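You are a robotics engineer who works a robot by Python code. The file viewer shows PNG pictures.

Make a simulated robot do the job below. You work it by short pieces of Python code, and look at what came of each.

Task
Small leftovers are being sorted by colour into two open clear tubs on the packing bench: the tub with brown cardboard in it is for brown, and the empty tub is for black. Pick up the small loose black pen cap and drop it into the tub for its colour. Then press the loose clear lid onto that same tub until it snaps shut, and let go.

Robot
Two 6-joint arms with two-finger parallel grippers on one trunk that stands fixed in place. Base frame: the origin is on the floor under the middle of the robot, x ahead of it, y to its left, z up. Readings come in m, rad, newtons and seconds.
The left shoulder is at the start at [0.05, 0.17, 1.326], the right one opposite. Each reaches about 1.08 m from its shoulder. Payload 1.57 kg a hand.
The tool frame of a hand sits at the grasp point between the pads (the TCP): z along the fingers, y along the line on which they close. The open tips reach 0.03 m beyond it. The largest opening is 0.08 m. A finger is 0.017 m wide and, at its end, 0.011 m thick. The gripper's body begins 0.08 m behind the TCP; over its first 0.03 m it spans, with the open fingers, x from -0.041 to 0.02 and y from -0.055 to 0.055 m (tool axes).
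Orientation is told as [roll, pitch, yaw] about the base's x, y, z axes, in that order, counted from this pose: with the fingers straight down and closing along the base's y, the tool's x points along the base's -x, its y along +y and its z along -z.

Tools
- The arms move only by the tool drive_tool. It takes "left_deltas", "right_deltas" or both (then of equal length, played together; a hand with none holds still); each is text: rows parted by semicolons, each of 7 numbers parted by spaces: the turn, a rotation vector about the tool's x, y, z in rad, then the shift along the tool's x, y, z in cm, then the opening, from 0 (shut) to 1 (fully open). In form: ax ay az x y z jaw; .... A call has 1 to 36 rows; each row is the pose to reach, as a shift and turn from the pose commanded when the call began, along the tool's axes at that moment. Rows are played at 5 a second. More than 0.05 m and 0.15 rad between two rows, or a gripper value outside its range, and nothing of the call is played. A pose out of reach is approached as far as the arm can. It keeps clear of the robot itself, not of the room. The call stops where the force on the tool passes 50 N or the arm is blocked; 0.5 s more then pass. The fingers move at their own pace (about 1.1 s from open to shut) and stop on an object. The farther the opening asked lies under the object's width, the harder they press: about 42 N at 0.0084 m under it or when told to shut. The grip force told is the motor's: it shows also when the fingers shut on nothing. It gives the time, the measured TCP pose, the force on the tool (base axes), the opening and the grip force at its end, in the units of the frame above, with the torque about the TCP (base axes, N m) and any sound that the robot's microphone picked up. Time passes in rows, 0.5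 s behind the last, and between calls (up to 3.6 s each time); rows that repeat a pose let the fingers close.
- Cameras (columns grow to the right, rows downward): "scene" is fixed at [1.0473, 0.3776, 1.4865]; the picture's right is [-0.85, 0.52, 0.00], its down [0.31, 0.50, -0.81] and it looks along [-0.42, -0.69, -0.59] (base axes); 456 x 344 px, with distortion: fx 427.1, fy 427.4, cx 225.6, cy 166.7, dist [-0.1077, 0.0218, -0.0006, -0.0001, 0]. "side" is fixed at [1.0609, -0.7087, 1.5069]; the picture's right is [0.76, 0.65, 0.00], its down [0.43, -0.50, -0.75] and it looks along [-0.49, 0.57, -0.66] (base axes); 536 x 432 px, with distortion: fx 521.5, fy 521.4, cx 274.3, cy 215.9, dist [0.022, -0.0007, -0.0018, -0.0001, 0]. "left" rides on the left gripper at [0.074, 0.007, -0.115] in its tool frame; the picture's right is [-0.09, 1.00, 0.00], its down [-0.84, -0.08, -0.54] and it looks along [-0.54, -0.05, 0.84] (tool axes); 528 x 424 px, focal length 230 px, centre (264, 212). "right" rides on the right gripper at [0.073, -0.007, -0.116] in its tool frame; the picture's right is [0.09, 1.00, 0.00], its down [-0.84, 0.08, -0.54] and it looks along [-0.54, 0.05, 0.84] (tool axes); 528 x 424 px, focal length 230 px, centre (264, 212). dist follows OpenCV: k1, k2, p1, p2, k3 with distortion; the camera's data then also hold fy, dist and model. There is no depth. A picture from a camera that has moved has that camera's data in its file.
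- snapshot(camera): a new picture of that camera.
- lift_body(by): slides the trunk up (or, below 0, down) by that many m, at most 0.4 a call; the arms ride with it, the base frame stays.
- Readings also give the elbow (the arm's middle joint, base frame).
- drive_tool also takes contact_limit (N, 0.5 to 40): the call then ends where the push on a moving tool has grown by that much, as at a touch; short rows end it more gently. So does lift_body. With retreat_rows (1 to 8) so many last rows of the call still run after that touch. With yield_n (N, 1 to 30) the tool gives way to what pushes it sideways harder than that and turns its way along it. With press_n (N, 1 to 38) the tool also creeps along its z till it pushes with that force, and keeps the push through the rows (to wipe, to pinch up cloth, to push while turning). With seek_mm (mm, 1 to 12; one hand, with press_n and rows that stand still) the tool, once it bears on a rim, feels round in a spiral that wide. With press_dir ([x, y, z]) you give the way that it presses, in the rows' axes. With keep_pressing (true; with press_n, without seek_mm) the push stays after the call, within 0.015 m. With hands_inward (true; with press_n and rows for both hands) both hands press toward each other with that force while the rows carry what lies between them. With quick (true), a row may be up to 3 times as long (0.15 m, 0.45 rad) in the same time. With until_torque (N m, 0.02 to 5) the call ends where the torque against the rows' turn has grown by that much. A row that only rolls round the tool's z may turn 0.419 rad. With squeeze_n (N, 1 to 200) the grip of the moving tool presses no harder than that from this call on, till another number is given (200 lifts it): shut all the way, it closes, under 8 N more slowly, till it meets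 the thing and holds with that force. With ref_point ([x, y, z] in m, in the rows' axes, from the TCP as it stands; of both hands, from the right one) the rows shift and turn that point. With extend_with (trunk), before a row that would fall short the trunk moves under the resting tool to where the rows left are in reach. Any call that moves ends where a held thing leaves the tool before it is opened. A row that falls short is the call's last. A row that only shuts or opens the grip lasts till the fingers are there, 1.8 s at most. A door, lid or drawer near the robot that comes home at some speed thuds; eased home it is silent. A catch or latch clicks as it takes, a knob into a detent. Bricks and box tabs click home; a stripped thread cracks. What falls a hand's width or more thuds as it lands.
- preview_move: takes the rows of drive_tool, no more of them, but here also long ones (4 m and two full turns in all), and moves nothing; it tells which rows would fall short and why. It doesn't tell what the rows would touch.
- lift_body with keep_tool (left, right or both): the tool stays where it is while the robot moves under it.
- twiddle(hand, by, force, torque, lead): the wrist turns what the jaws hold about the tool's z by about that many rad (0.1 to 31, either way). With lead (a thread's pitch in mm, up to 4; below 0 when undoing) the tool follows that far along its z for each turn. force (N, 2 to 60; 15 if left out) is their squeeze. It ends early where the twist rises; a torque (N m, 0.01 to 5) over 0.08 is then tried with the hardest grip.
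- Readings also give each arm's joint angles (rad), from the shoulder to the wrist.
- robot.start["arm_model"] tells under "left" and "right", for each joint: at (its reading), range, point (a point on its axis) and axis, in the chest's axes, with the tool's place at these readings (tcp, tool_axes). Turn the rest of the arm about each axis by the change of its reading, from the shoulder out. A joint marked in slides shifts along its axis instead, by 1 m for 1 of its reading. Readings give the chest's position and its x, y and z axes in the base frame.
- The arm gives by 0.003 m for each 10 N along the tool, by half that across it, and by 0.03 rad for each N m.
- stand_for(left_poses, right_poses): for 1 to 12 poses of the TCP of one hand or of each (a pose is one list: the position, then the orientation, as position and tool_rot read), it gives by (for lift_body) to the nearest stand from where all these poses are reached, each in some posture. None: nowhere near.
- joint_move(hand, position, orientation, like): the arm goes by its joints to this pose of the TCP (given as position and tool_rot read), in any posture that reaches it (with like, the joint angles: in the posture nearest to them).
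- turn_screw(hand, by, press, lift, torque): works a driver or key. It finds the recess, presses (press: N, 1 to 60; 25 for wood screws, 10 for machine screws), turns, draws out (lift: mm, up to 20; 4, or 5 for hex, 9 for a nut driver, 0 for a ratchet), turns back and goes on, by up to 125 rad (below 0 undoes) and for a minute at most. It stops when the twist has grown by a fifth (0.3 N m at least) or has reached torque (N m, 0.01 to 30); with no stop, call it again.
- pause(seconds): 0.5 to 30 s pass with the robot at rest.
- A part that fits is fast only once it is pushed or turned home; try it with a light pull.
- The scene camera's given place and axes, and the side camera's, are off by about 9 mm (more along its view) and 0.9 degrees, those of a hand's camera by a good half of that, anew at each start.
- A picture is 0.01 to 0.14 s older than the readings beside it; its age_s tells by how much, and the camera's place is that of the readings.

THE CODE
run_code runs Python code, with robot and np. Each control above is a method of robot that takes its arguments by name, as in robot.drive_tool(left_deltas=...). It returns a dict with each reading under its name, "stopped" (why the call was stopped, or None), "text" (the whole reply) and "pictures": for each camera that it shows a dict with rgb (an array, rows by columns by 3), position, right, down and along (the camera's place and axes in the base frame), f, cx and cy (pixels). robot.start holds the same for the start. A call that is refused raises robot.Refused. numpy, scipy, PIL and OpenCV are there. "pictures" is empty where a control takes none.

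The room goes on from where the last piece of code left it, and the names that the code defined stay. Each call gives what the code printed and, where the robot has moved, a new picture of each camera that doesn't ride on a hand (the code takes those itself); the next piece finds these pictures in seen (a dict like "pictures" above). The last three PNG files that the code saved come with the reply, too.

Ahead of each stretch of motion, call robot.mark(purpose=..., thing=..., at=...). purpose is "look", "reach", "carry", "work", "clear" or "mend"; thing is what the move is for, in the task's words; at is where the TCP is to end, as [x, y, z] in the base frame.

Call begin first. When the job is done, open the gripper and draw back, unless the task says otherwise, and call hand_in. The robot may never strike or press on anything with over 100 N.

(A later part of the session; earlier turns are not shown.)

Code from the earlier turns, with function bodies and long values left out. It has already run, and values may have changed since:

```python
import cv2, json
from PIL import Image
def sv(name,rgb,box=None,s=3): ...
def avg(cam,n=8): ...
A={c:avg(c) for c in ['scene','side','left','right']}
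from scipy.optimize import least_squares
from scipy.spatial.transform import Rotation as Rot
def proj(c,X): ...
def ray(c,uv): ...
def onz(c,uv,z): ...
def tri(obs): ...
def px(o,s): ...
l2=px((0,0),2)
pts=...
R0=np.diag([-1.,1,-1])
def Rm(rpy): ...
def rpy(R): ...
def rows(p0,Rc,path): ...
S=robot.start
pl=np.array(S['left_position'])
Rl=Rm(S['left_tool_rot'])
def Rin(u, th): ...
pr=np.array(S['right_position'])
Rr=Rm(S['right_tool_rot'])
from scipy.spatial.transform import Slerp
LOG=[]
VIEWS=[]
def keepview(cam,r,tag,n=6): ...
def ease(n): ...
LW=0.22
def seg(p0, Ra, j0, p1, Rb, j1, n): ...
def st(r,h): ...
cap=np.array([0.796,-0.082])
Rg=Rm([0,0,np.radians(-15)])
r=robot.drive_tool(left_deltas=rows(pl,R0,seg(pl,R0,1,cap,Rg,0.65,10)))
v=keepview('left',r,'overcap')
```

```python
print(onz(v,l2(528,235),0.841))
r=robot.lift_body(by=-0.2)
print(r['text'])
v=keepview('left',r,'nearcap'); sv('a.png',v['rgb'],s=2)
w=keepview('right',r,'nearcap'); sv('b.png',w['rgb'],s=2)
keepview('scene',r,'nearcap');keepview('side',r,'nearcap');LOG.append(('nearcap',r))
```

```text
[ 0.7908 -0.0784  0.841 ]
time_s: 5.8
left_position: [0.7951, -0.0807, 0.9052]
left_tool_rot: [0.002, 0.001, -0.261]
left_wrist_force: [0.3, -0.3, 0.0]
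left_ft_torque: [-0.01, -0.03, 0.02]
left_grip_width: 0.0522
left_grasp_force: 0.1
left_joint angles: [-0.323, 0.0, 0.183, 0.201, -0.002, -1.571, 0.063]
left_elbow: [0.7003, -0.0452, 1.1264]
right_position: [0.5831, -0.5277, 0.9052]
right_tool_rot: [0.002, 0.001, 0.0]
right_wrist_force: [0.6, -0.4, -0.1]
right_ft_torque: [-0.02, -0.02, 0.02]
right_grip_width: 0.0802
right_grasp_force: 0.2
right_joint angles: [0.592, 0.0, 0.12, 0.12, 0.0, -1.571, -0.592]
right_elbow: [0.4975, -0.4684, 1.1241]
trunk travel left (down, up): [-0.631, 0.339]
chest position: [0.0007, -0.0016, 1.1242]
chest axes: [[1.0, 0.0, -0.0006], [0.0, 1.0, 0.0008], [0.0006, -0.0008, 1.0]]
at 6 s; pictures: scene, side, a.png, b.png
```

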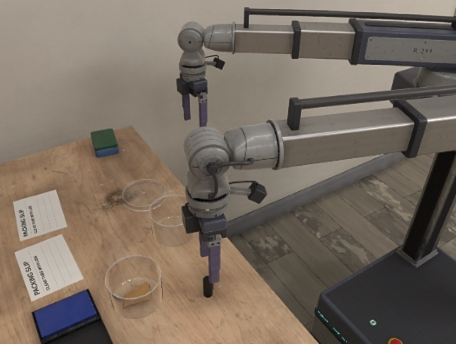

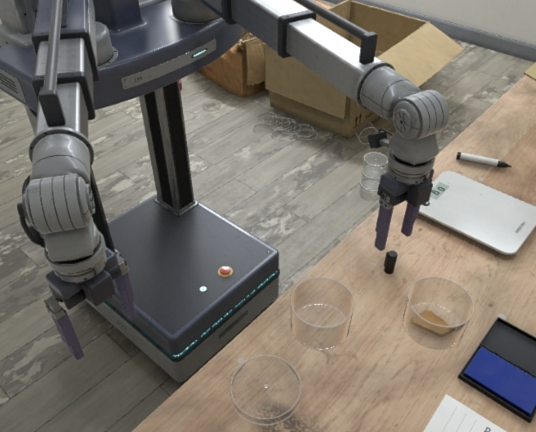

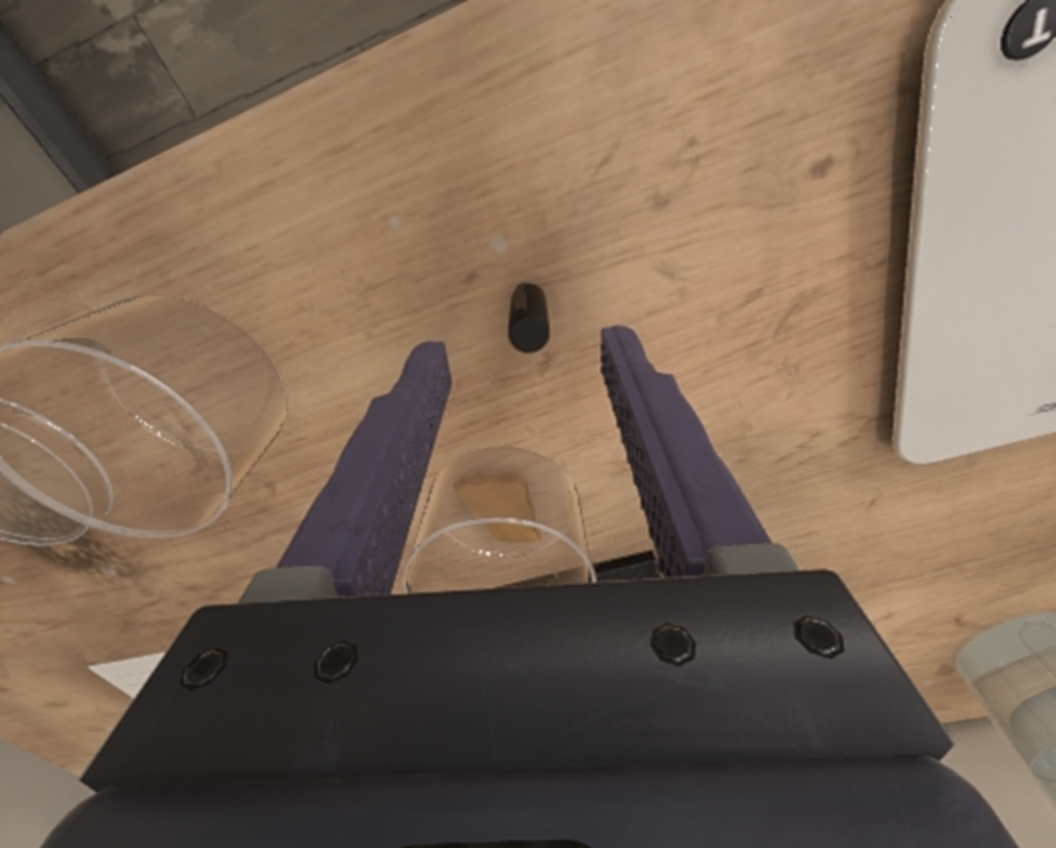

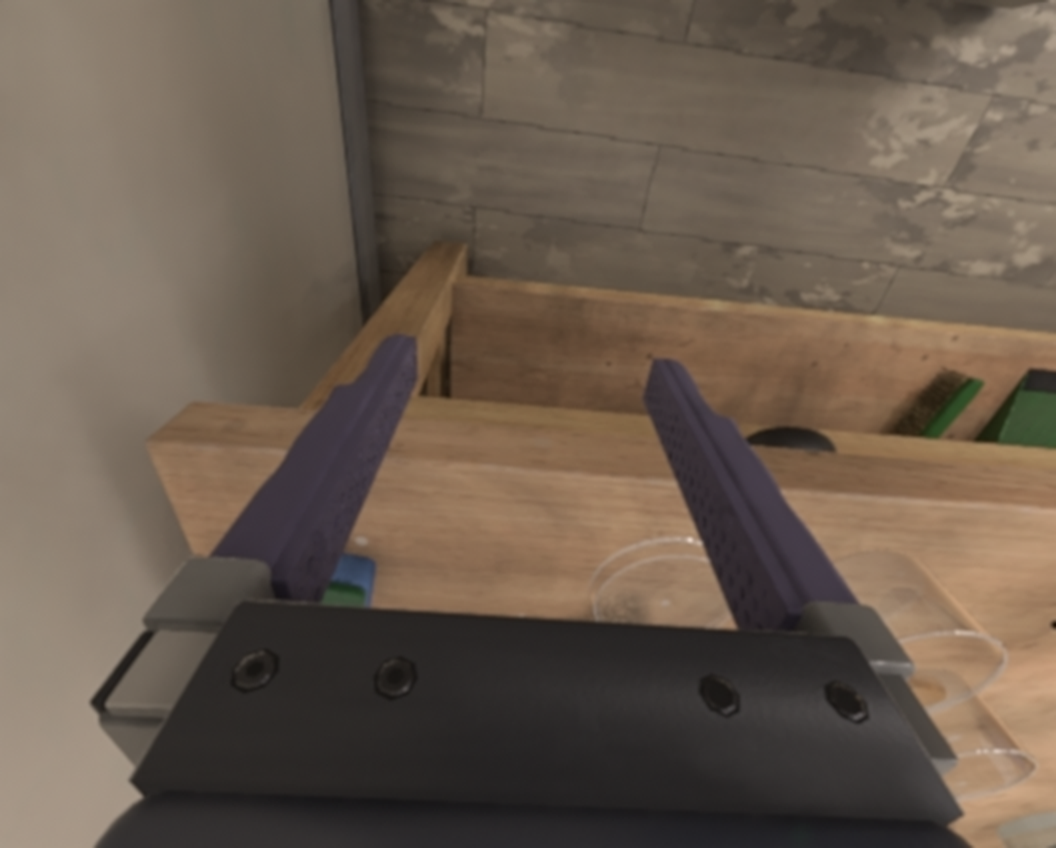

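```python
def overlay(name,c,polys,box,s,pts=None):
    im=Image.fromarray(np.clip(c['rgb'],0,255).astype(np.uint8)).crop(box)
    im=np.array(im.resize((int(im.width*s),int(im.height*s)),Image.BICUBIC))
    for X,col in polys:
        uv=(proj(c,X)+0.5-box[:2])*s
        for p in uv:
            if np.all(np.abs(p)<5000): cv2.circle(im,(int(p[0]),int(p[1])),1,col,-1)
    if name: Image.fromarray(im).save(name)
    return im
def tips(p,R,w,z=0.03):
    Q=[]
    for sg in(-1,1):
        for t in np.linspace(-1,1,7):
            Q+= [[t*0.0085,sg*w/2,z],[t*0.0085,sg*(w/2+0.011),z],[0.0085,sg*(w/2+0.0055*(1+t)),z],[-0.0085,sg*(w/2+0.0055*(1+t)),z]]
    return p+np.array(Q)@R.T
V=lambda cam,tag:[x for x in VIEWS if x['cam']==cam and x['tag']==tag][-1]
ims=[]
for c in [V('left','nearcap'),V('left','start'),V('right','start')]:
    ims.append(overlay(None,c,[(tips(c['tp'],c['tR'],c['w']),(0,255,0))],(180,135,360,210),7))
    print(c['tR'].T@(c['position']-c['tp']),c['tR'].T@np.stack([c['right'],c['down'],c['along']],1))
Image.fromarray(np.vstack(ims)).save('a.png')
print(tri([(V('left','nearcap'),l2(529,333)),(V('left','overcap'),l2(528,237)),(A['left'],pts['captop']['left'])]))
```

```text
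[ 0.0743  0.0076 -0.1144] [[-0.0906 -0.8373 -0.539 ]
 [ 0.9959 -0.0756 -0.05  ]
 [ 0.0011 -0.5414  0.8408]]
[ 0.0745  0.0064 -0.1148] [[-0.092  -0.837  -0.5394]
 [ 0.9957 -0.0781 -0.0486]
 [-0.0016 -0.5415  0.8407]]
[ 0.0718 -0.0071 -0.1166] [[ 0.093  -0.8366 -0.5398]
 [ 0.9957  0.0793  0.0488]
 [ 0.002  -0.5421  0.8404]]
(array([ 0.7908, -0.0786,  0.8415]), [array([-0.4, -0. ]), array([-0.1, -0.9]), array([0.3, 0.9])])
at 6 s; pictures: a.png
```

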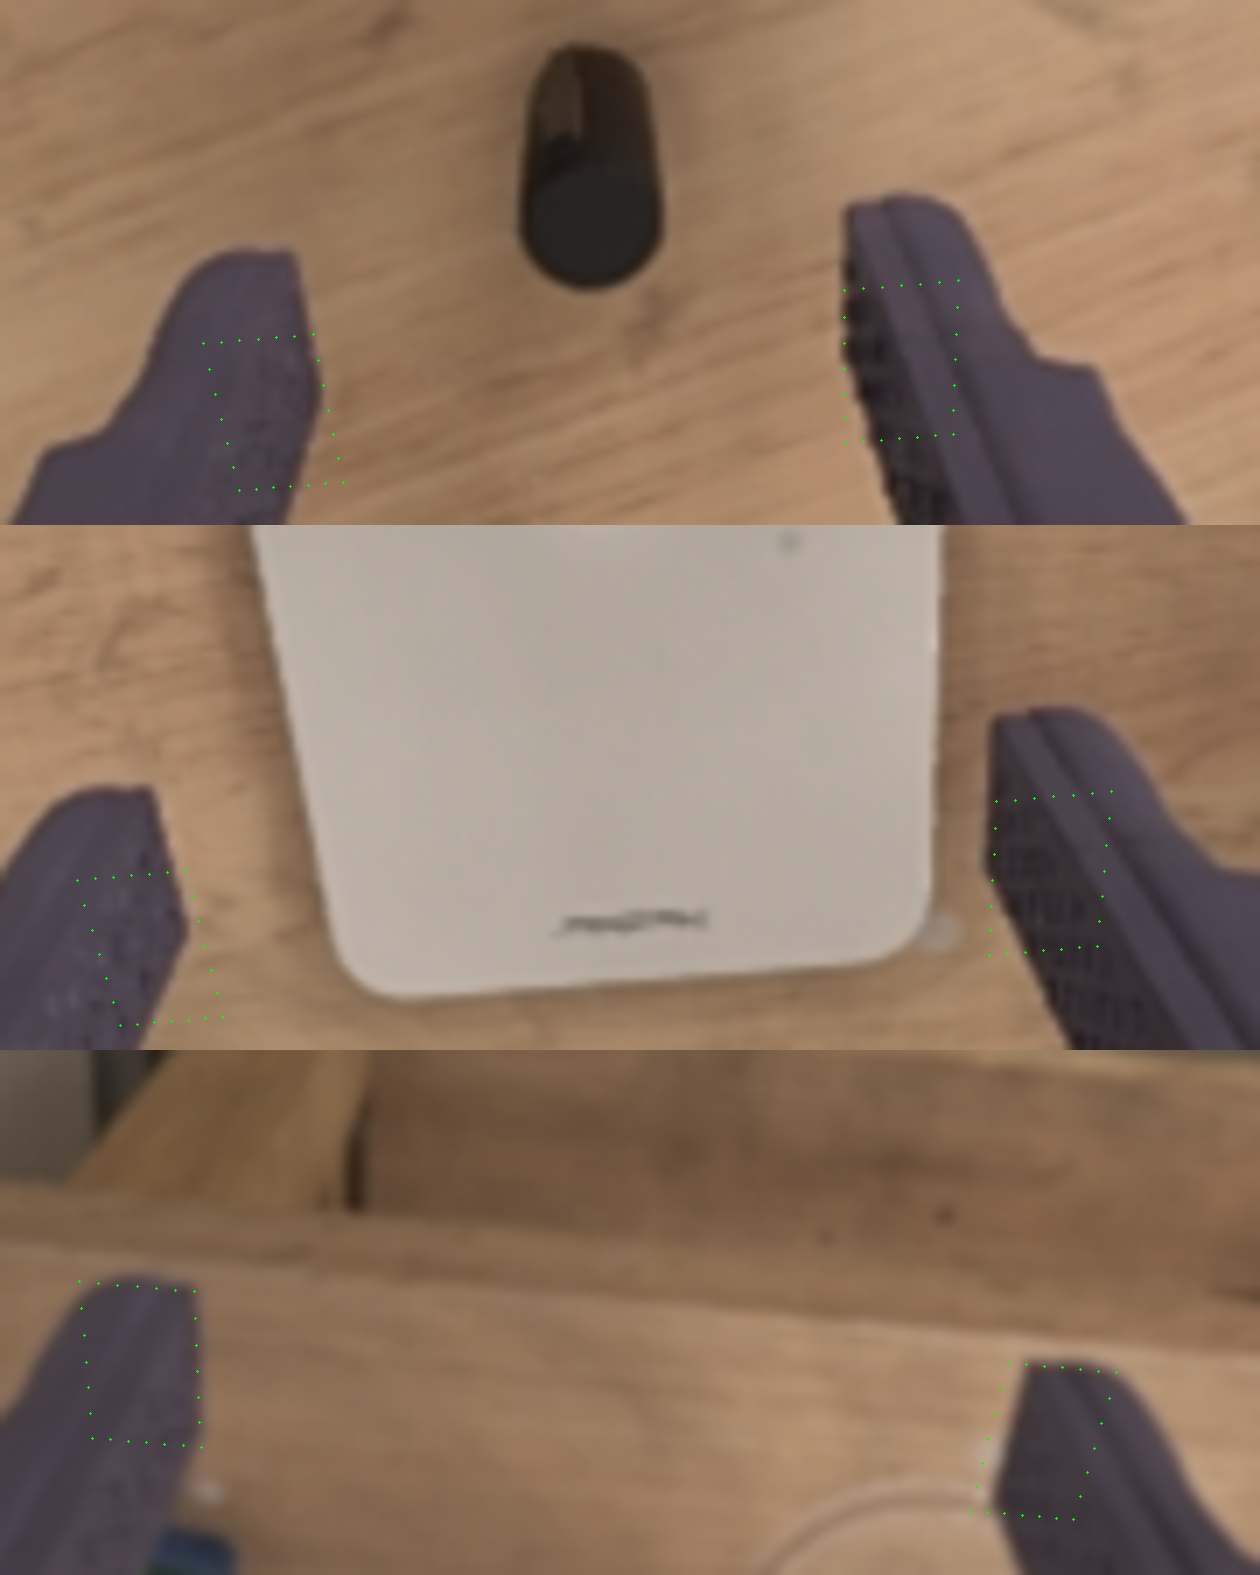

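```python
from scipy.ndimage import gaussian_filter
tp=px((180,135),7)
TIPOBS={'left':[([.0085,-.0261,.03],tp(294,252)),([-.0085,-.0261,.03],tp(322,393)),([.0085,.0261,.03],tp(845,205)),([-.0085,.0261,.03],tp(841,352)),
 ([.0085,-.04,.03],tp(152,263)),([-.0085,-.04,.03],tp(189,407)),([.0085,.04,.03],tp(991,193)),([-.0085,.04,.03],tp(984,343))],
 'right':[([.0085,-.04,.03],tp(196,233)),([-.0085,-.04,.03],tp(201,380)),([.0085,.04,.03],tp(1026,310)),([-.0085,.04,.03],tp(993,450))]}
CAMS=['scene','side','left','right']
CAL={c:np.zeros(6) for c in CAMS}; ZT=0.80
CAL['left'][:3]=[0,0.0085,0]
def CR(c): return np.stack([c['right'],c['down'],c['along']],1)
def adj(c,e):
    d=dict(c);R=CR(c); d['position']=c['position']+R@e[:3]; R=R@Rot.from_rotvec(e[3:6]).as_matrix()
    d['right'],d['down'],d['along']=R.T; return d
def cal(c): return adj(c,CAL[c['cam']]+c.get('e',0))
def mount(cam):
    vs=[x for x in VIEWS if x['cam']==cam]
    p=np.mean([x['tR'].T@(x['position']-x['tp']) for x in vs],0); R=Rot.from_matrix([x['tR'].T@CR(x) for x in vs]).mean().as_matrix()
    d={k:vs[0][k] for k in('f','cx','cy')}; d['position']=p; d['right'],d['down'],d['along']=R.T; return d
gx=np.arange(0.66,1.1,0.001); gy=np.arange(-0.65,0.2,0.001)
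def ortho(c,z):
    X,Y=np.meshgrid(gx,gy,indexing='ij'); Q=np.stack([X.ravel(),Y.ravel(),np.full(X.size,z)],1)
    uv=proj(c,Q); uv[(Q-c['position'])@c['along']<0.02]=-100
    uv=uv.reshape(*X.shape,2).astype(np.float32)
    return cv2.remap(c['rgb'].astype(np.float32),uv[...,0],uv[...,1],cv2.INTER_CUBIC)
def prep(c):
    o=ortho(cal(c),ZT); wood=(o[...,0]>1.08*o[...,1])&(o[...,1]>1.08*o[...,2])&(o[...,0]>50)
    m=cv2.morphologyEx(wood.astype(np.uint8),cv2.MORPH_CLOSE,np.ones((11,11),np.uint8))
    X,Y=np.meshgrid(gx,gy,indexing='ij'); cp=cal(c)['position']
    for (ox,oy,rad,h) in c.get('objs',OBJS):
        for hh in np.linspace(0,h,8):
            k=(cp[2]-ZT)/(cp[2]-ZT-hh); m[np.hypot(X-(cp[0]+(ox-cp[0])*k),Y-(cp[1]+(oy-cp[1])*k))<rad*k+0.004]=0
    m[X<0.69]=0
    m=cv2.erode(m,np.ones((7,7),np.uint8)).astype(float)
    g=np.log(np.clip(o.mean(2),5,None)); f=lambda s:gaussian_filter(g*m,s)/(gaussian_filter(m,s)+1e-6)
    return ((f(1.3)-f(6))*m).astype(np.float32),m
OBJS=[(0.798,-0.081,0.012,0.042),(0.783,-0.267,0.052,0.066),(0.918,-0.145,0.052,0.066),(0.789,-0.412,0.055,0.015)]
def match(pairs,sr=14,h=20,thr=0.6):
    out=[];cache={}
    for i,j in pairs:
        for k in(i,j):
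            if k not in cache: cache[k]=prep(VIEWS[k])
        (a,ma),(b,mb)=cache[i],cache[j]; U=[];W=[]
        for x in range(h+sr,len(gx)-h-sr,20):
            for y in range(h+sr,len(gy)-h-sr,20):
                if ma[x-h:x+h+1,y-h:y+h+1].mean()<0.9 or mb[x-h:x+h+1,y-h:y+h+1].mean()<0.9: continue
                s=cv2.matchTemplate(b[x-h-sr:x+h+sr+1,y-h-sr:y+h+sr+1],a[x-h:x+h+1,y-h:y+h+1],cv2.TM_CCOEFF_NORMED)
                p,q=np.unravel_index(s.argmax(),s.shape)
                if s.max()<thr or p in(0,2*sr) or q in(0,2*sr): continue
                dp=0.5*(s[p-1,q]-s[p+1,q])/(s[p-1,q]-2*s[p,q]+s[p+1,q]); dq=0.5*(s[p,q-1]-s[p,q+1])/(s[p,q-1]-2*s[p,q]+s[p,q+1])
                U.append([gx[x],gy[y],ZT]);W.append([gx[x]+(p+dp-sr)*.001,gy[y]+(q+dq-sr)*.001,ZT])
        if len(U)>3: out.append((i,j,camrays(VIEWS[i],proj(cal(VIEWS[i]),np.array(U))),camrays(VIEWS[j],proj(cal(VIEWS[j]),np.array(W)))))
    return out
def camrays(c,uv):
    K=np.array([[c['f'],0,c['cx']],[0,c.get('fy',c['f']),c['cy']],[0,0,1]])
    x=cv2.undistortPoints(np.array(uv,float)[:,None],K,np.array(c.get('dist',np.zeros(5)),float))[:,0]; return np.c_[x,np.ones(len(x))]
def ba(M):
    global ZT
    hv=sorted({k for m in M for k in m[:2] if VIEWS[k]['cam'] in('left','right')}); mt={c:mount(c) for c in('left','right')}
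    def res(x,show=False):
        E={c:x[6*n:6*n+6] for n,c in enumerate(CAMS)}; z=x[24]; out=[]; cs={}
        for k in {k for m in M for k in m[:2]}:
            e=E[VIEWS[k]['cam']]+(x[25+6*hv.index(k):31+6*hv.index(k)] if k in hv else 0); cs[k]=adj(VIEWS[k],e)
        def hit(k,d): d=d@CR(cs[k]).T; p=cs[k]['position']; return (p+d*((z-p[2])/d[:,2:]))[:,:2]
        for i,j,a,b in M:
            e=hit(i,a)-hit(j,b); out.append(e.ravel()/0.0008)
            if show: print(VIEWS[i]['cam'],VIEWS[i]['tag'],VIEWS[j]['cam'],VIEWS[j]['tag'],len(a),np.median(np.abs(e),0)*1000)
        for c in('left','right'):
            e=proj(adj(mt[c],E[c]),np.array([o[0] for o in TIPOBS[c]]))-np.array([o[1] for o in TIPOBS[c]]); out.append(e.ravel()/0.7)
            if show: print(c,e.ravel().round(1))
        e=np.concatenate(out); e=np.sign(e)*np.sqrt(np.log1p(e*e))
        pri=[E[c]/np.array([s]*3+[t]*3) for c,s,t in zip(CAMS,[.008,.008,.004,.004],[.012,.012,.007,.007])]
        pri.append(x[25:]/np.tile([.0005]*3+[.001]*3,len(hv)))
        return np.concatenate([e]+pri)
    x0=np.r_[np.concatenate([CAL[c] for c in CAMS]),ZT,np.concatenate([VIEWS[k].get('e',np.zeros(6)) for k in hv])]
    s=least_squares(res,x0,x_scale=0.001,max_nfev=60); x=s.x
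    for n,c in enumerate(CAMS): CAL[c]=x[6*n:6*n+6]
    ZT=x[24]
    for n,k in enumerate(hv): VIEWS[k]['e']=x[25+6*n:31+6*n]
    return lambda:res(x,True)
print([(i,x['cam'],x['tag']) for i,x in enumerate(VIEWS)])
pairs=[(4,0),(4,1),(4,2),(4,3),(4,7),(7,1),(7,0),(7,2),(1,0),(1,3),(1,2),(0,3)]
for it in range(3):
    M=match(pairs,sr=[20,8,5][it]); f=ba(M); print(ZT,CAL)
f();
for k,o in pts.items():
    if k!='slipc': print(k,*tri([(cal(A[c]),uv) for c,uv in o.items()]))
print(tri([(cal(V('left','nearcap')),tp(591,226)),(cal(A['side']),pts['captop']['side']),(cal(A['left']),pts['captop']['left'])]))
```

```text
[(0, 'scene', 'start'), (1, 'side', 'start'), (2, 'left', 'start'), (3, 'right', 'start'), (4, 'left', 'overcap'), (5, 'scene', 'overcap'), (6, 'side', 'overcap'), (7, 'left', 'nearcap'), (8, 'right', 'nearcap'), (9, 'scene', 'nearcap'), (10, 'side', 'nearcap')]
0.7972224674861581 {'scene': array([-0.0018,  0.0048,  0.0186, -0.0036,  0.0058, -0.0047]), 'side': array([-0.0022,  0.0058, -0.0035,  0.0001,  0.0022, -0.01  ]), 'left': array([ 0.0002,  0.007 ,  0.0043, -0.002 ,  0.004 , -0.0026]), 'right': array([-0.0019,  0.0008,  0.0037, -0.0063,  0.002 , -0.0035])}
0.797183728929957 {'scene': array([-0.0019,  0.0049,  0.0184, -0.0035,  0.0059, -0.0048]), 'side': array([-0.0021,  0.0062, -0.0037,  0.0005,  0.0021, -0.0099]), 'left': array([ 0.0002,  0.007 ,  0.0043, -0.002 ,  0.004 , -0.0027]), 'right': array([-0.0019,  0.0008,  0.0037, -0.0065,  0.002 , -0.0036])}
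0.7971384898089283 {'scene': array([-0.0018,  0.0049,  0.0185, -0.0036,  0.0058, -0.0047]), 'side': array([-0.0019,  0.006 , -0.0037,  0.0003,  0.002 , -0.0098]), 'left': array([ 0.0002,  0.007 ,  0.0043, -0.0021,  0.0041, -0.0027]), 'right': array([-0.0018,  0.0008,  0.0037, -0.0064,  0.0018, -0.0036])}
left overcap scene start 192 [0.0429 0.0917]
left overcap side start 90 [0.0613 0.0865]
left overcap left start 134 [0.0616 0.0744]
left overcap right start 231 [0.1145 0.1646]
left overcap left nearcap 143 [0.0267 0.0736]
left nearcap side start 71 [0.0862 0.143 ]
left nearcap scene start 86 [0.0495 0.093 ]
left nearcap left start 90 [0.0604 0.1084]
side start scene start 67 [0.0555 0.1045]
side start right start 93 [0.1172 0.2336]
side start left start 84 [0.0486 0.1372]
scene start right start 183 [0.1066 0.1475]
left [ 0.2 -0.6  0.7  1.6 -0.5 -0.4  0.1  1.7  0.1 -0.5  0.4  1.1 -0.2 -0.4
 -0.4  1.4]
right [-0.3 -0.1 -0.1  1.6  0.2 -0.3 -0.9  1.3]
captop [ 0.7997 -0.081   0.8393] [array([0.2, 0.6]), array([-0.8, -0.1]), array([0.3, 0.2]), array([-0.1,  0.3])]
capbot [ 0.8011 -0.0803  0.7984] [array([-0. , -0.9]), array([1. , 0.1]), array([-0.6, -0.2]), array([ 0.3, -0.4])]
lidnub [ 0.7909 -0.4102  0.81  ] [array([-0.,  0.]), array([0.1, 0. ]), array([-0.2,  0.1])]
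spot1 [ 0.7711 -0.0847  0.7969] [array([-0.1,  0.1]), array([-0.1, -0.3]), array([-0.2,  0.1]), array([-0. , -0.2])]
spot2 [ 0.7468 -0.1248  0.797 ] [array([-0.2, -0. ]), array([0.2, 0.2]), array([ 0.4, -0.2]), array([-0.2,  0.1])]
spot3 [ 0.7271 -0.3977  0.7972] [array([-0.1,  0.1]), array([-0.2, -0.2])]
spot4 [ 0.8686 -0.2078  0.7971] [array([-0.1,  0.2]), array([-0.1,  0.1]), array([0.2, 0.1])]
tubrim [ 0.7811 -0.2645  0.8599] [array([-0.,  0.]), array([-0.1, -0. ])]
brim [ 0.9201 -0.1415  0.8595] [array([ 0.2, -0.4]), array([-1. ,  0.1]), array([1.1, 0.8])]
(array([ 0.8001, -0.0805,  0.8395]), [array([ 0.1, -1.3]), array([0.3, 0.2]), array([-0.5,  0.2])])
at 6 s; pictures: none, as the robot has not moved
```

```python
def brief(r,hs=('left','right')):
    print('t',r['time_s'],'stopped',r['stopped'],'chest z',r['chest position'][2])
    for h in hs: print(h,r[h+'_position'],r[h+'_tool_rot'],'F',r[h+'_wrist_force'],'T',r[h+'_ft_torque'],'w',r[h+'_grip_width'],r[h+'_grasp_force'])
    for k in r:
        if k not in S and 'joints allow' not in k: print(k,':',r[k])
robot.mark(purpose='reach',thing='black pen cap',at=[0.8003,-0.0805,0.843])
r=robot.lift_body(by=-0.062); brief(r,['left'])
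p,_=st(r,'left')
g=np.array([0.8003,-0.0805,p[2]])
r=robot.drive_tool(left_deltas=rows(p,Rg,[((p+g)/2,Rg,0.58),(g,Rg,0.45),(g,Rg,0)]),squeeze_n=10); brief(r,['left'])
v=keepview('left',r,'gripcap'); sv('a.png',v['rgb'],s=2)
```

```text
t 7.2 stopped None chest z 1.0644
left [0.7955, -0.08, 0.8433] [0.002, 0.001, -0.261] F [-0.9, -0.3, 0.7] T [0.0, 0.01, 0.01] w 0.0522 0.1
t 10.1 stopped None chest z 1.0644
left [0.7996, -0.0816, 0.843] [0.007, 0.004, -0.261] F [-0.2, 0.9, -0.1] T [0.01, 0.04, 0.02] w 0.0177 7.9
at 10 s; pictures: scene, side, a.png
```

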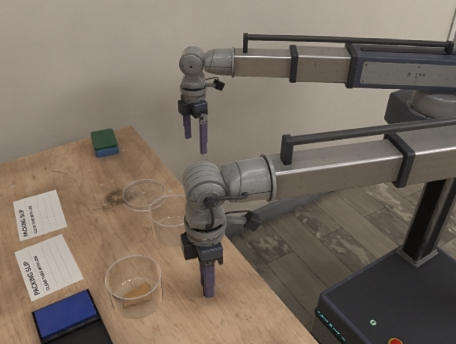

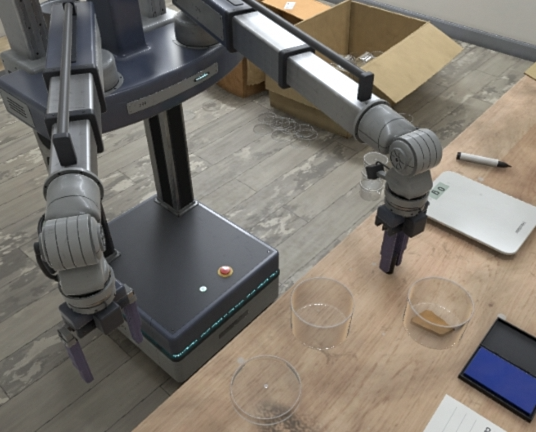

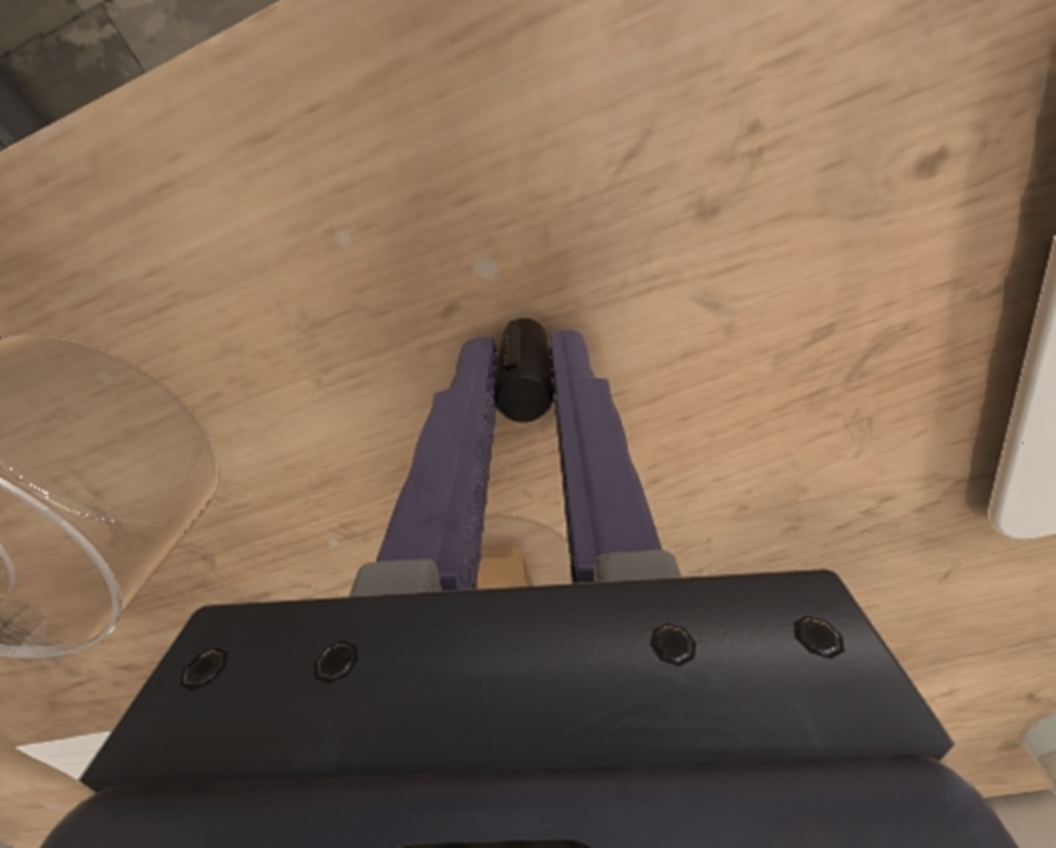

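```python
tub=np.array([0.781,-0.2645])
robot.mark(purpose='carry',thing='black pen cap',at=[0.781,-0.2645,0.85])
r=robot.lift_body(by=0.085); brief(r,['left'])
if r['stopped'] is None and r['left_grip_width']>0.012:
    p,_=st(r,'left'); Rt=Rm([0,0,np.radians(-75)])
    r=robot.drive_tool(left_deltas=rows(p,Rg,seg(p,Rg,0,tub,Rt,0,11))); brief(r,['left'])
v=keepview('left',r,'overtub'); sv('a.png',v['rgb'],s=2)
```

```text
t 11.7 stopped None chest z 1.1474
left [0.8001, -0.0809, 0.9283] [0.007, 0.004, -0.261] F [0.0, -0.3, 0.0] T [-0.03, 0.0, 0.02] w 0.0177 6.8
t 14.3 stopped None chest z 1.1475
left [0.78, -0.2635, 0.9274] [0.0, 0.006, -1.306] F [-0.2, 0.4, -0.1] T [-0.01, -0.01, 0.01] w 0.0177 7.5
at 14 s; pictures: scene, side, a.png
```

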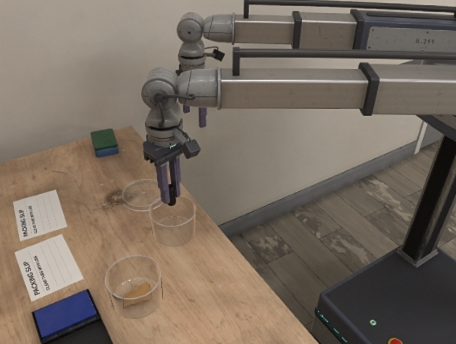

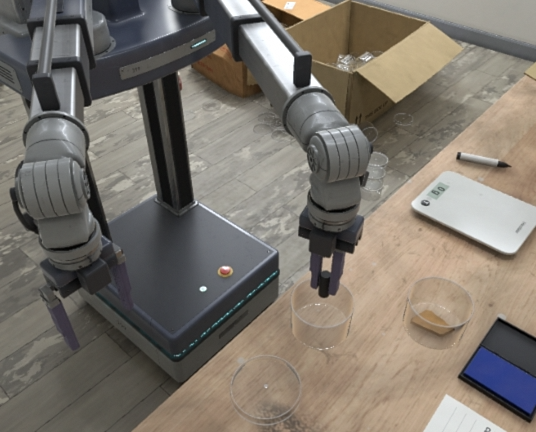

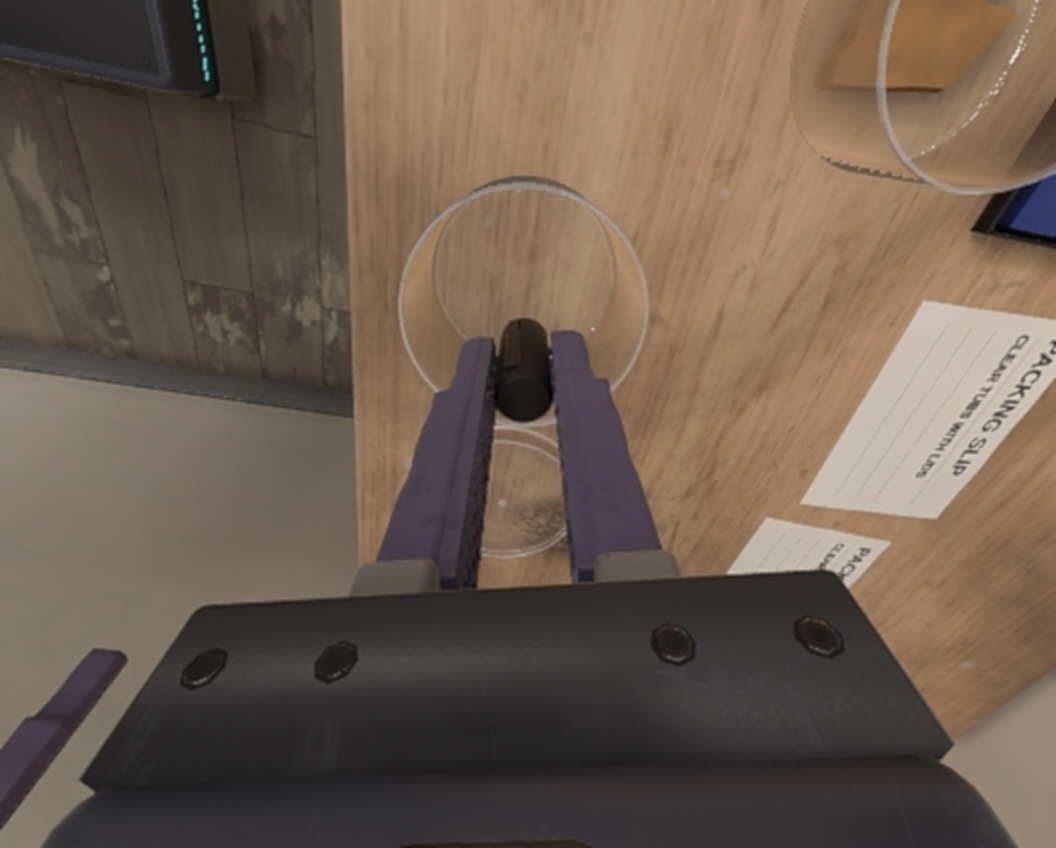

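```python
r=robot.lift_body(by=-0.076); brief(r,['left'])
robot.mark(purpose='clear',thing='black pen cap',at=[0.781,-0.2645,0.92])
r=robot.drive_tool(left_deltas='0 0 0 0 0 0 0.4',squeeze_n=200); brief(r,['left'])
r=robot.lift_body(by=0.07); brief(r)
v=keepview('left',r,'dropped'); sv('a.png',v['rgb'],s=2)
keepview('scene',r,'dropped');w=keepview('side',r,'dropped');sv('b.png',w['rgb'],(200,220,500,432),4)
```

```text
t 15.8 stopped None chest z 1.0716
left [0.781, -0.2629, 0.8511] [0.0, 0.005, -1.306] F [0.1, -0.4, 0.9] T [-0.01, 0.01, 0.02] w 0.0177 7.5
t 16.5 stopped None chest z 1.0716
left [0.7808, -0.2631, 0.851] [-0.002, 0.007, -1.305] F [-0.3, -0.3, -0.4] T [0.02, -0.01, -0.03] w 0.0317 0.1
left_mean force : [-0.15, 0.09, -0.3]
right_mean force : [0.15, 0.1, 0.17]
t 17.9 stopped None chest z 1.1408
left [0.7816, -0.265, 0.9213] [-0.001, 0.006, -1.304] F [-0.3, 0.9, 0.4] T [0.01, 0.02, 0.0] w 0.0317 0.0
right [0.5828, -0.5287, 0.9221] [0.002, 0.001, 0.0] F [0.7, 0.0, -0.1] T [0.01, -0.03, 0.02] w 0.0802 0.0
at 18 s; pictures: scene, side, a.png, b.png
```

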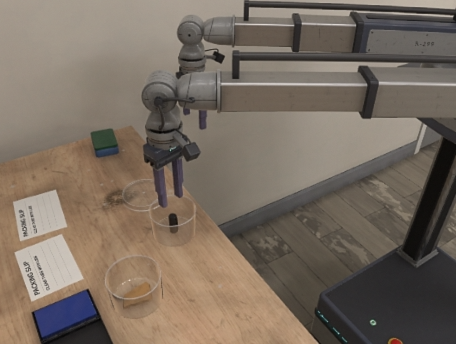

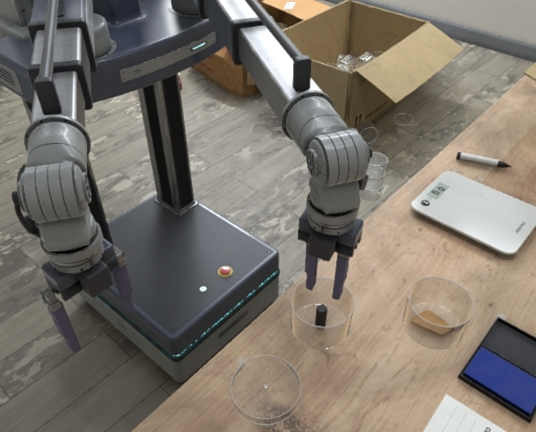

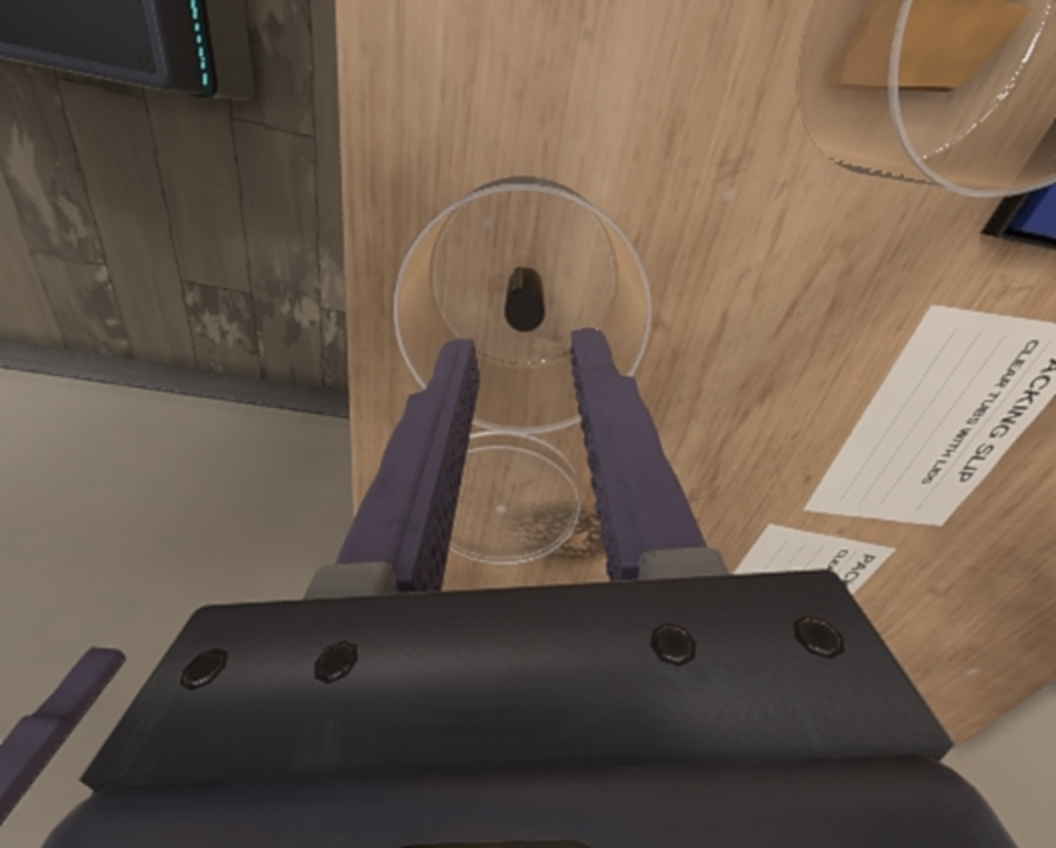

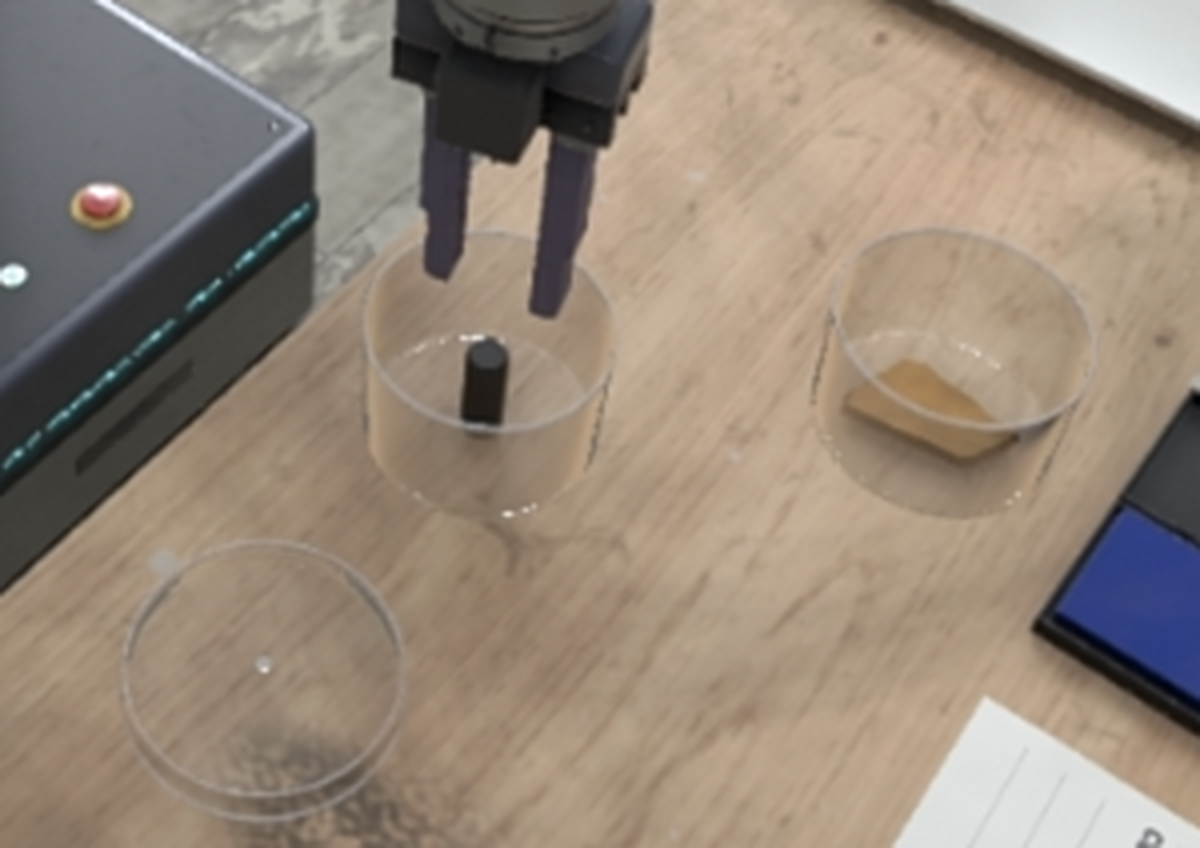

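```python
from scipy.optimize import minimize
from scipy.ndimage import map_coordinates
ix=lambda cam,tag:[i for i,x in enumerate(VIEWS) if x['cam']==cam and x['tag']==tag][-1]
pairs+=[(ix('left','dropped'),4),(ix('left','dropped'),1),(ix('left','overtub'),7),(ix('left','overtub'),1),(ix('left','gripcap'),7)]
for it in range(2):
    M=match(pairs,sr=[8,4][it]); f=ba(M)
print(ZT,CAL)
def ridge(c):
    if 'ridge' not in c:
        b=np.log(c['rgb'][...,2]+5); c['ridge']=np.clip(gaussian_filter(b,0.7)-gaussian_filter(b,2.5),-0.03,0.12)
    return c['ridge']
def circ(x,y,z,rad,n=180,tx=0,ty=0):
    a=np.linspace(0,2*np.pi,n,endpoint=False); dx,dy=rad*np.cos(a),rad*np.sin(a); return np.stack([x+dx,y+dy,z+tx*dx+ty*dy],1)
def score(vs,X):
    s=0
    for c in vs:
        uv=proj(cal(c),X); s+=map_coordinates(ridge(c),[uv[:,1],uv[:,0]],order=1).mean()
    return s
def fitc(vs,x0,step=0.001):
    x0=np.array(x0); s=minimize(lambda x:-score(vs,circ(*x)),x0,method='Nelder-Mead',options=dict(initial_simplex=np.vstack([x0,x0+step*np.eye(4)]),xatol=1e-5,fatol=1e-6)); return s.x,-s.fun
vs=[A['scene'],A['side'],V('left','overcap'),V('left','nearcap'),V('left','dropped')]
T,sc_=fitc(vs,[0.781,-0.2645,0.86,0.049]);print(T,sc_)
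Lt,sc_=fitc(vs,[0.791,-0.410,0.81,0.051]);print(Lt,sc_)
Lb,sc_=fitc(vs,[0.791,-0.410,0.797,0.051]);print(Lb,sc_)
pol=[(circ(*T,n=60),(0,255,0)),(circ(*Lt,n=60),(255,0,0)),(circ(*Lb,n=60),(0,0,255))]
overlay('a.png',cal(V('left','dropped')),pol,(180,80,340,290),6)
overlay('b.png',cal(V('left','nearcap')),pol,(0,140,150,290),7)
sv('c.png',V('right','nearcap')['rgb'],(285,255,385,325),12)
```

```text
0.7973565044611566 {'scene': array([-0.0009,  0.0046,  0.0181, -0.0035,  0.0054, -0.0051]), 'side': array([-0.002 ,  0.0055, -0.0039,  0.0003,  0.0017, -0.0102]), 'left': array([ 0.0006,  0.0065,  0.0034, -0.0019,  0.004 , -0.003 ]), 'right': array([-0.0018,  0.0008,  0.0032, -0.0066,  0.0021, -0.004 ])}
[ 0.7804 -0.264   0.863   0.0493] 0.4002979433002505
[ 0.7903 -0.4097  0.8121  0.0509] 0.33290864268075615
[ 0.7916 -0.4102  0.7962  0.051 ] 0.1567716355424872
at 18 s; pictures: a.png, b.png, c.png
```

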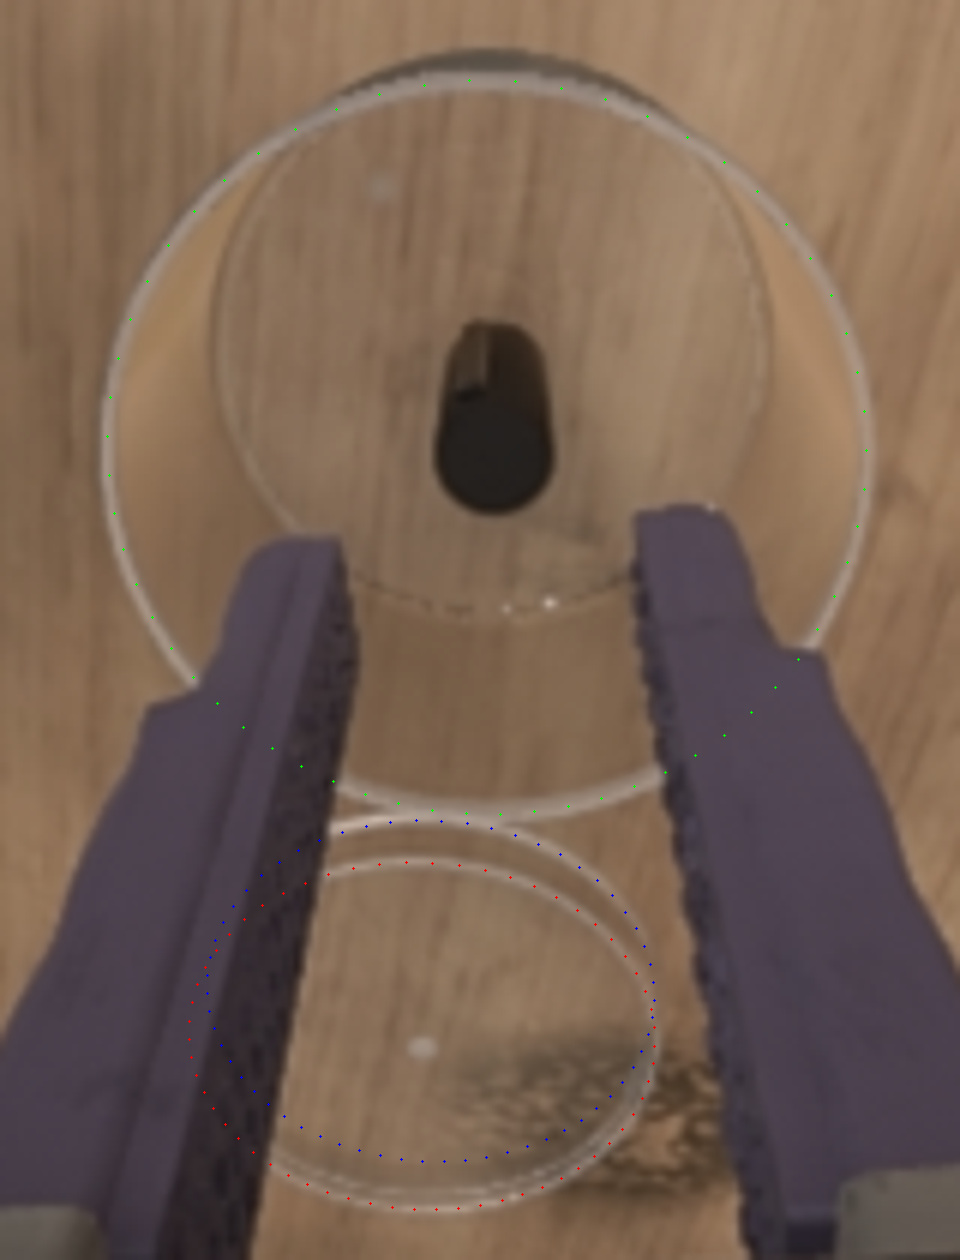

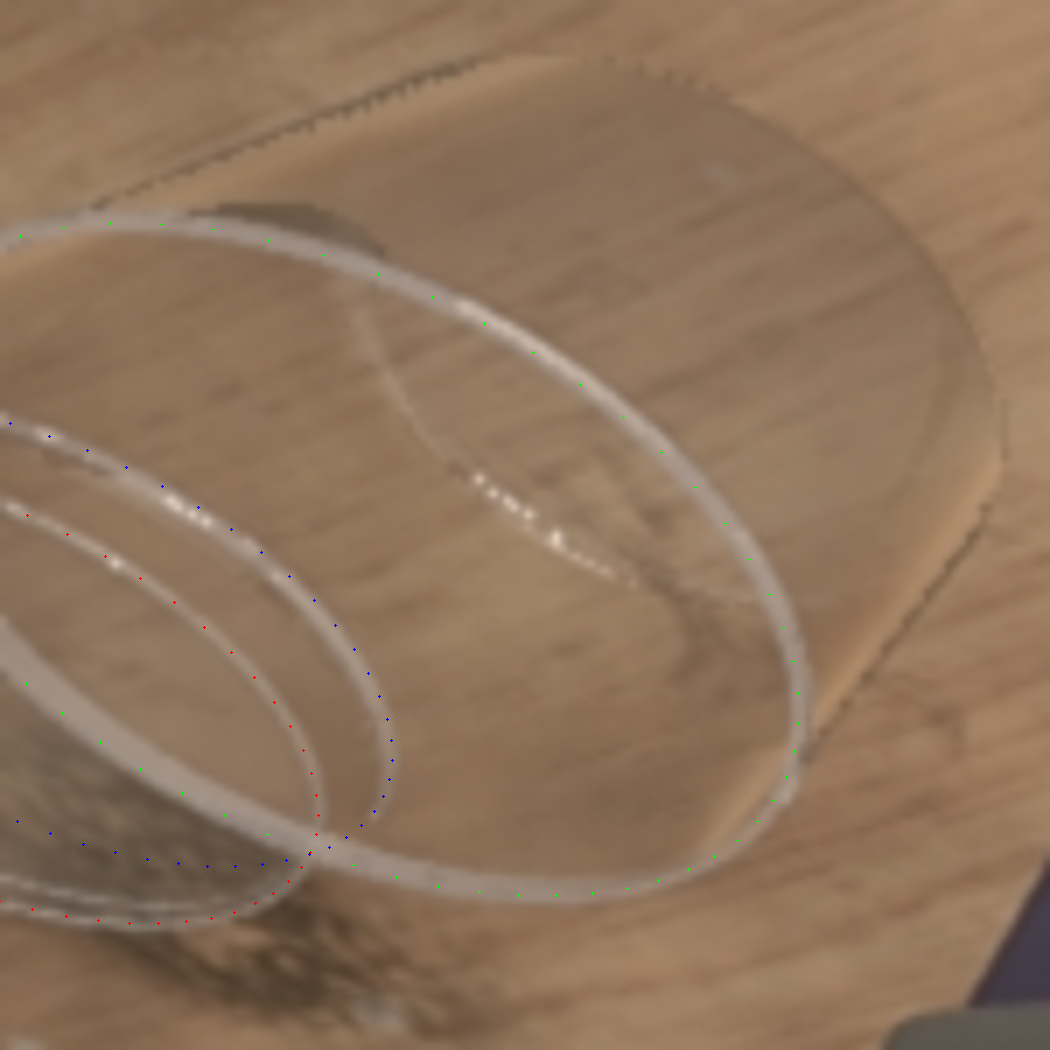

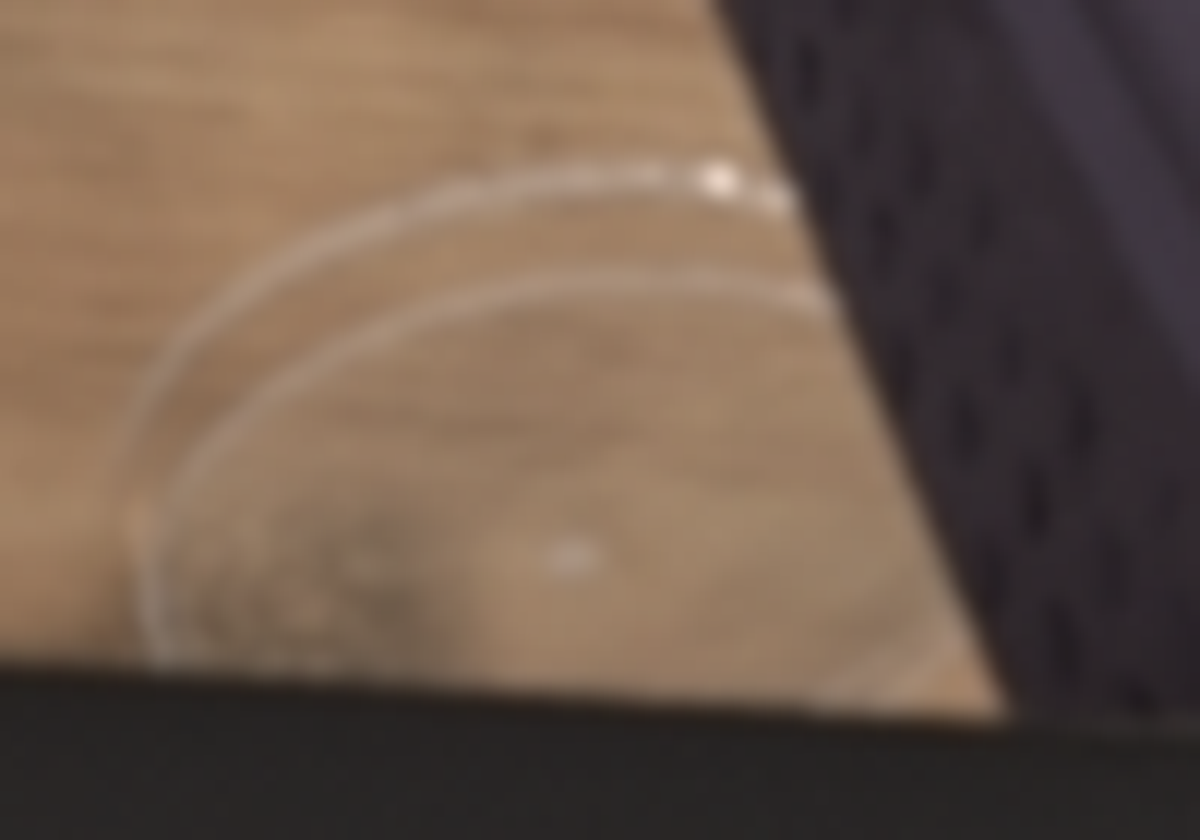

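```python
LID=np.array([0.7904,-0.4098,0]); TUB=np.array([0.7804,-0.264,0]); RL=0.0515
ang=np.radians(15); th=np.radians(12); u=np.array([-np.sin(ang),np.cos(ang),0]); W=0.052; J=W/0.08
dc=np.sqrt(RL**2-(W/2)**2)+0.03*np.sin(th)+0.0085*np.cos(th); print(dc)
RLh,RRh=Rin(u,th),Rin(-u,th)
pL,_=st(r,'left');pR,_=st(r,'right')
gapL,gapR=0.005,0.005
a=seg(pL,Rt,0.4,LID+u*(dc+gapL),RLh,J,16); b=seg(pR,R0,1,LID-u*(dc+gapR),RRh,J,20); a+=[a[-1]]*4
zl,zr=a[-1][0][2],b[-1][0][2]; print(zl,zr)
a2=a+[(C+u*(dc-0.004)+[0,0,zl],RLh,J) for C in np.linspace(LID,TUB,8)]; b2=b+[(C-u*(dc-0.004)+[0,0,zr],RRh,J) for C in np.linspace(LID,TUB,8)]
print(robot.preview_move(left_deltas=rows(pL,Rt,a2),right_deltas=rows(pR,R0,b2))['text'])
```

```text
0.059006638791560595
0.9261075278385626 0.9269075278385628
every row is in reach
at 18 s; pictures: scene, side
```

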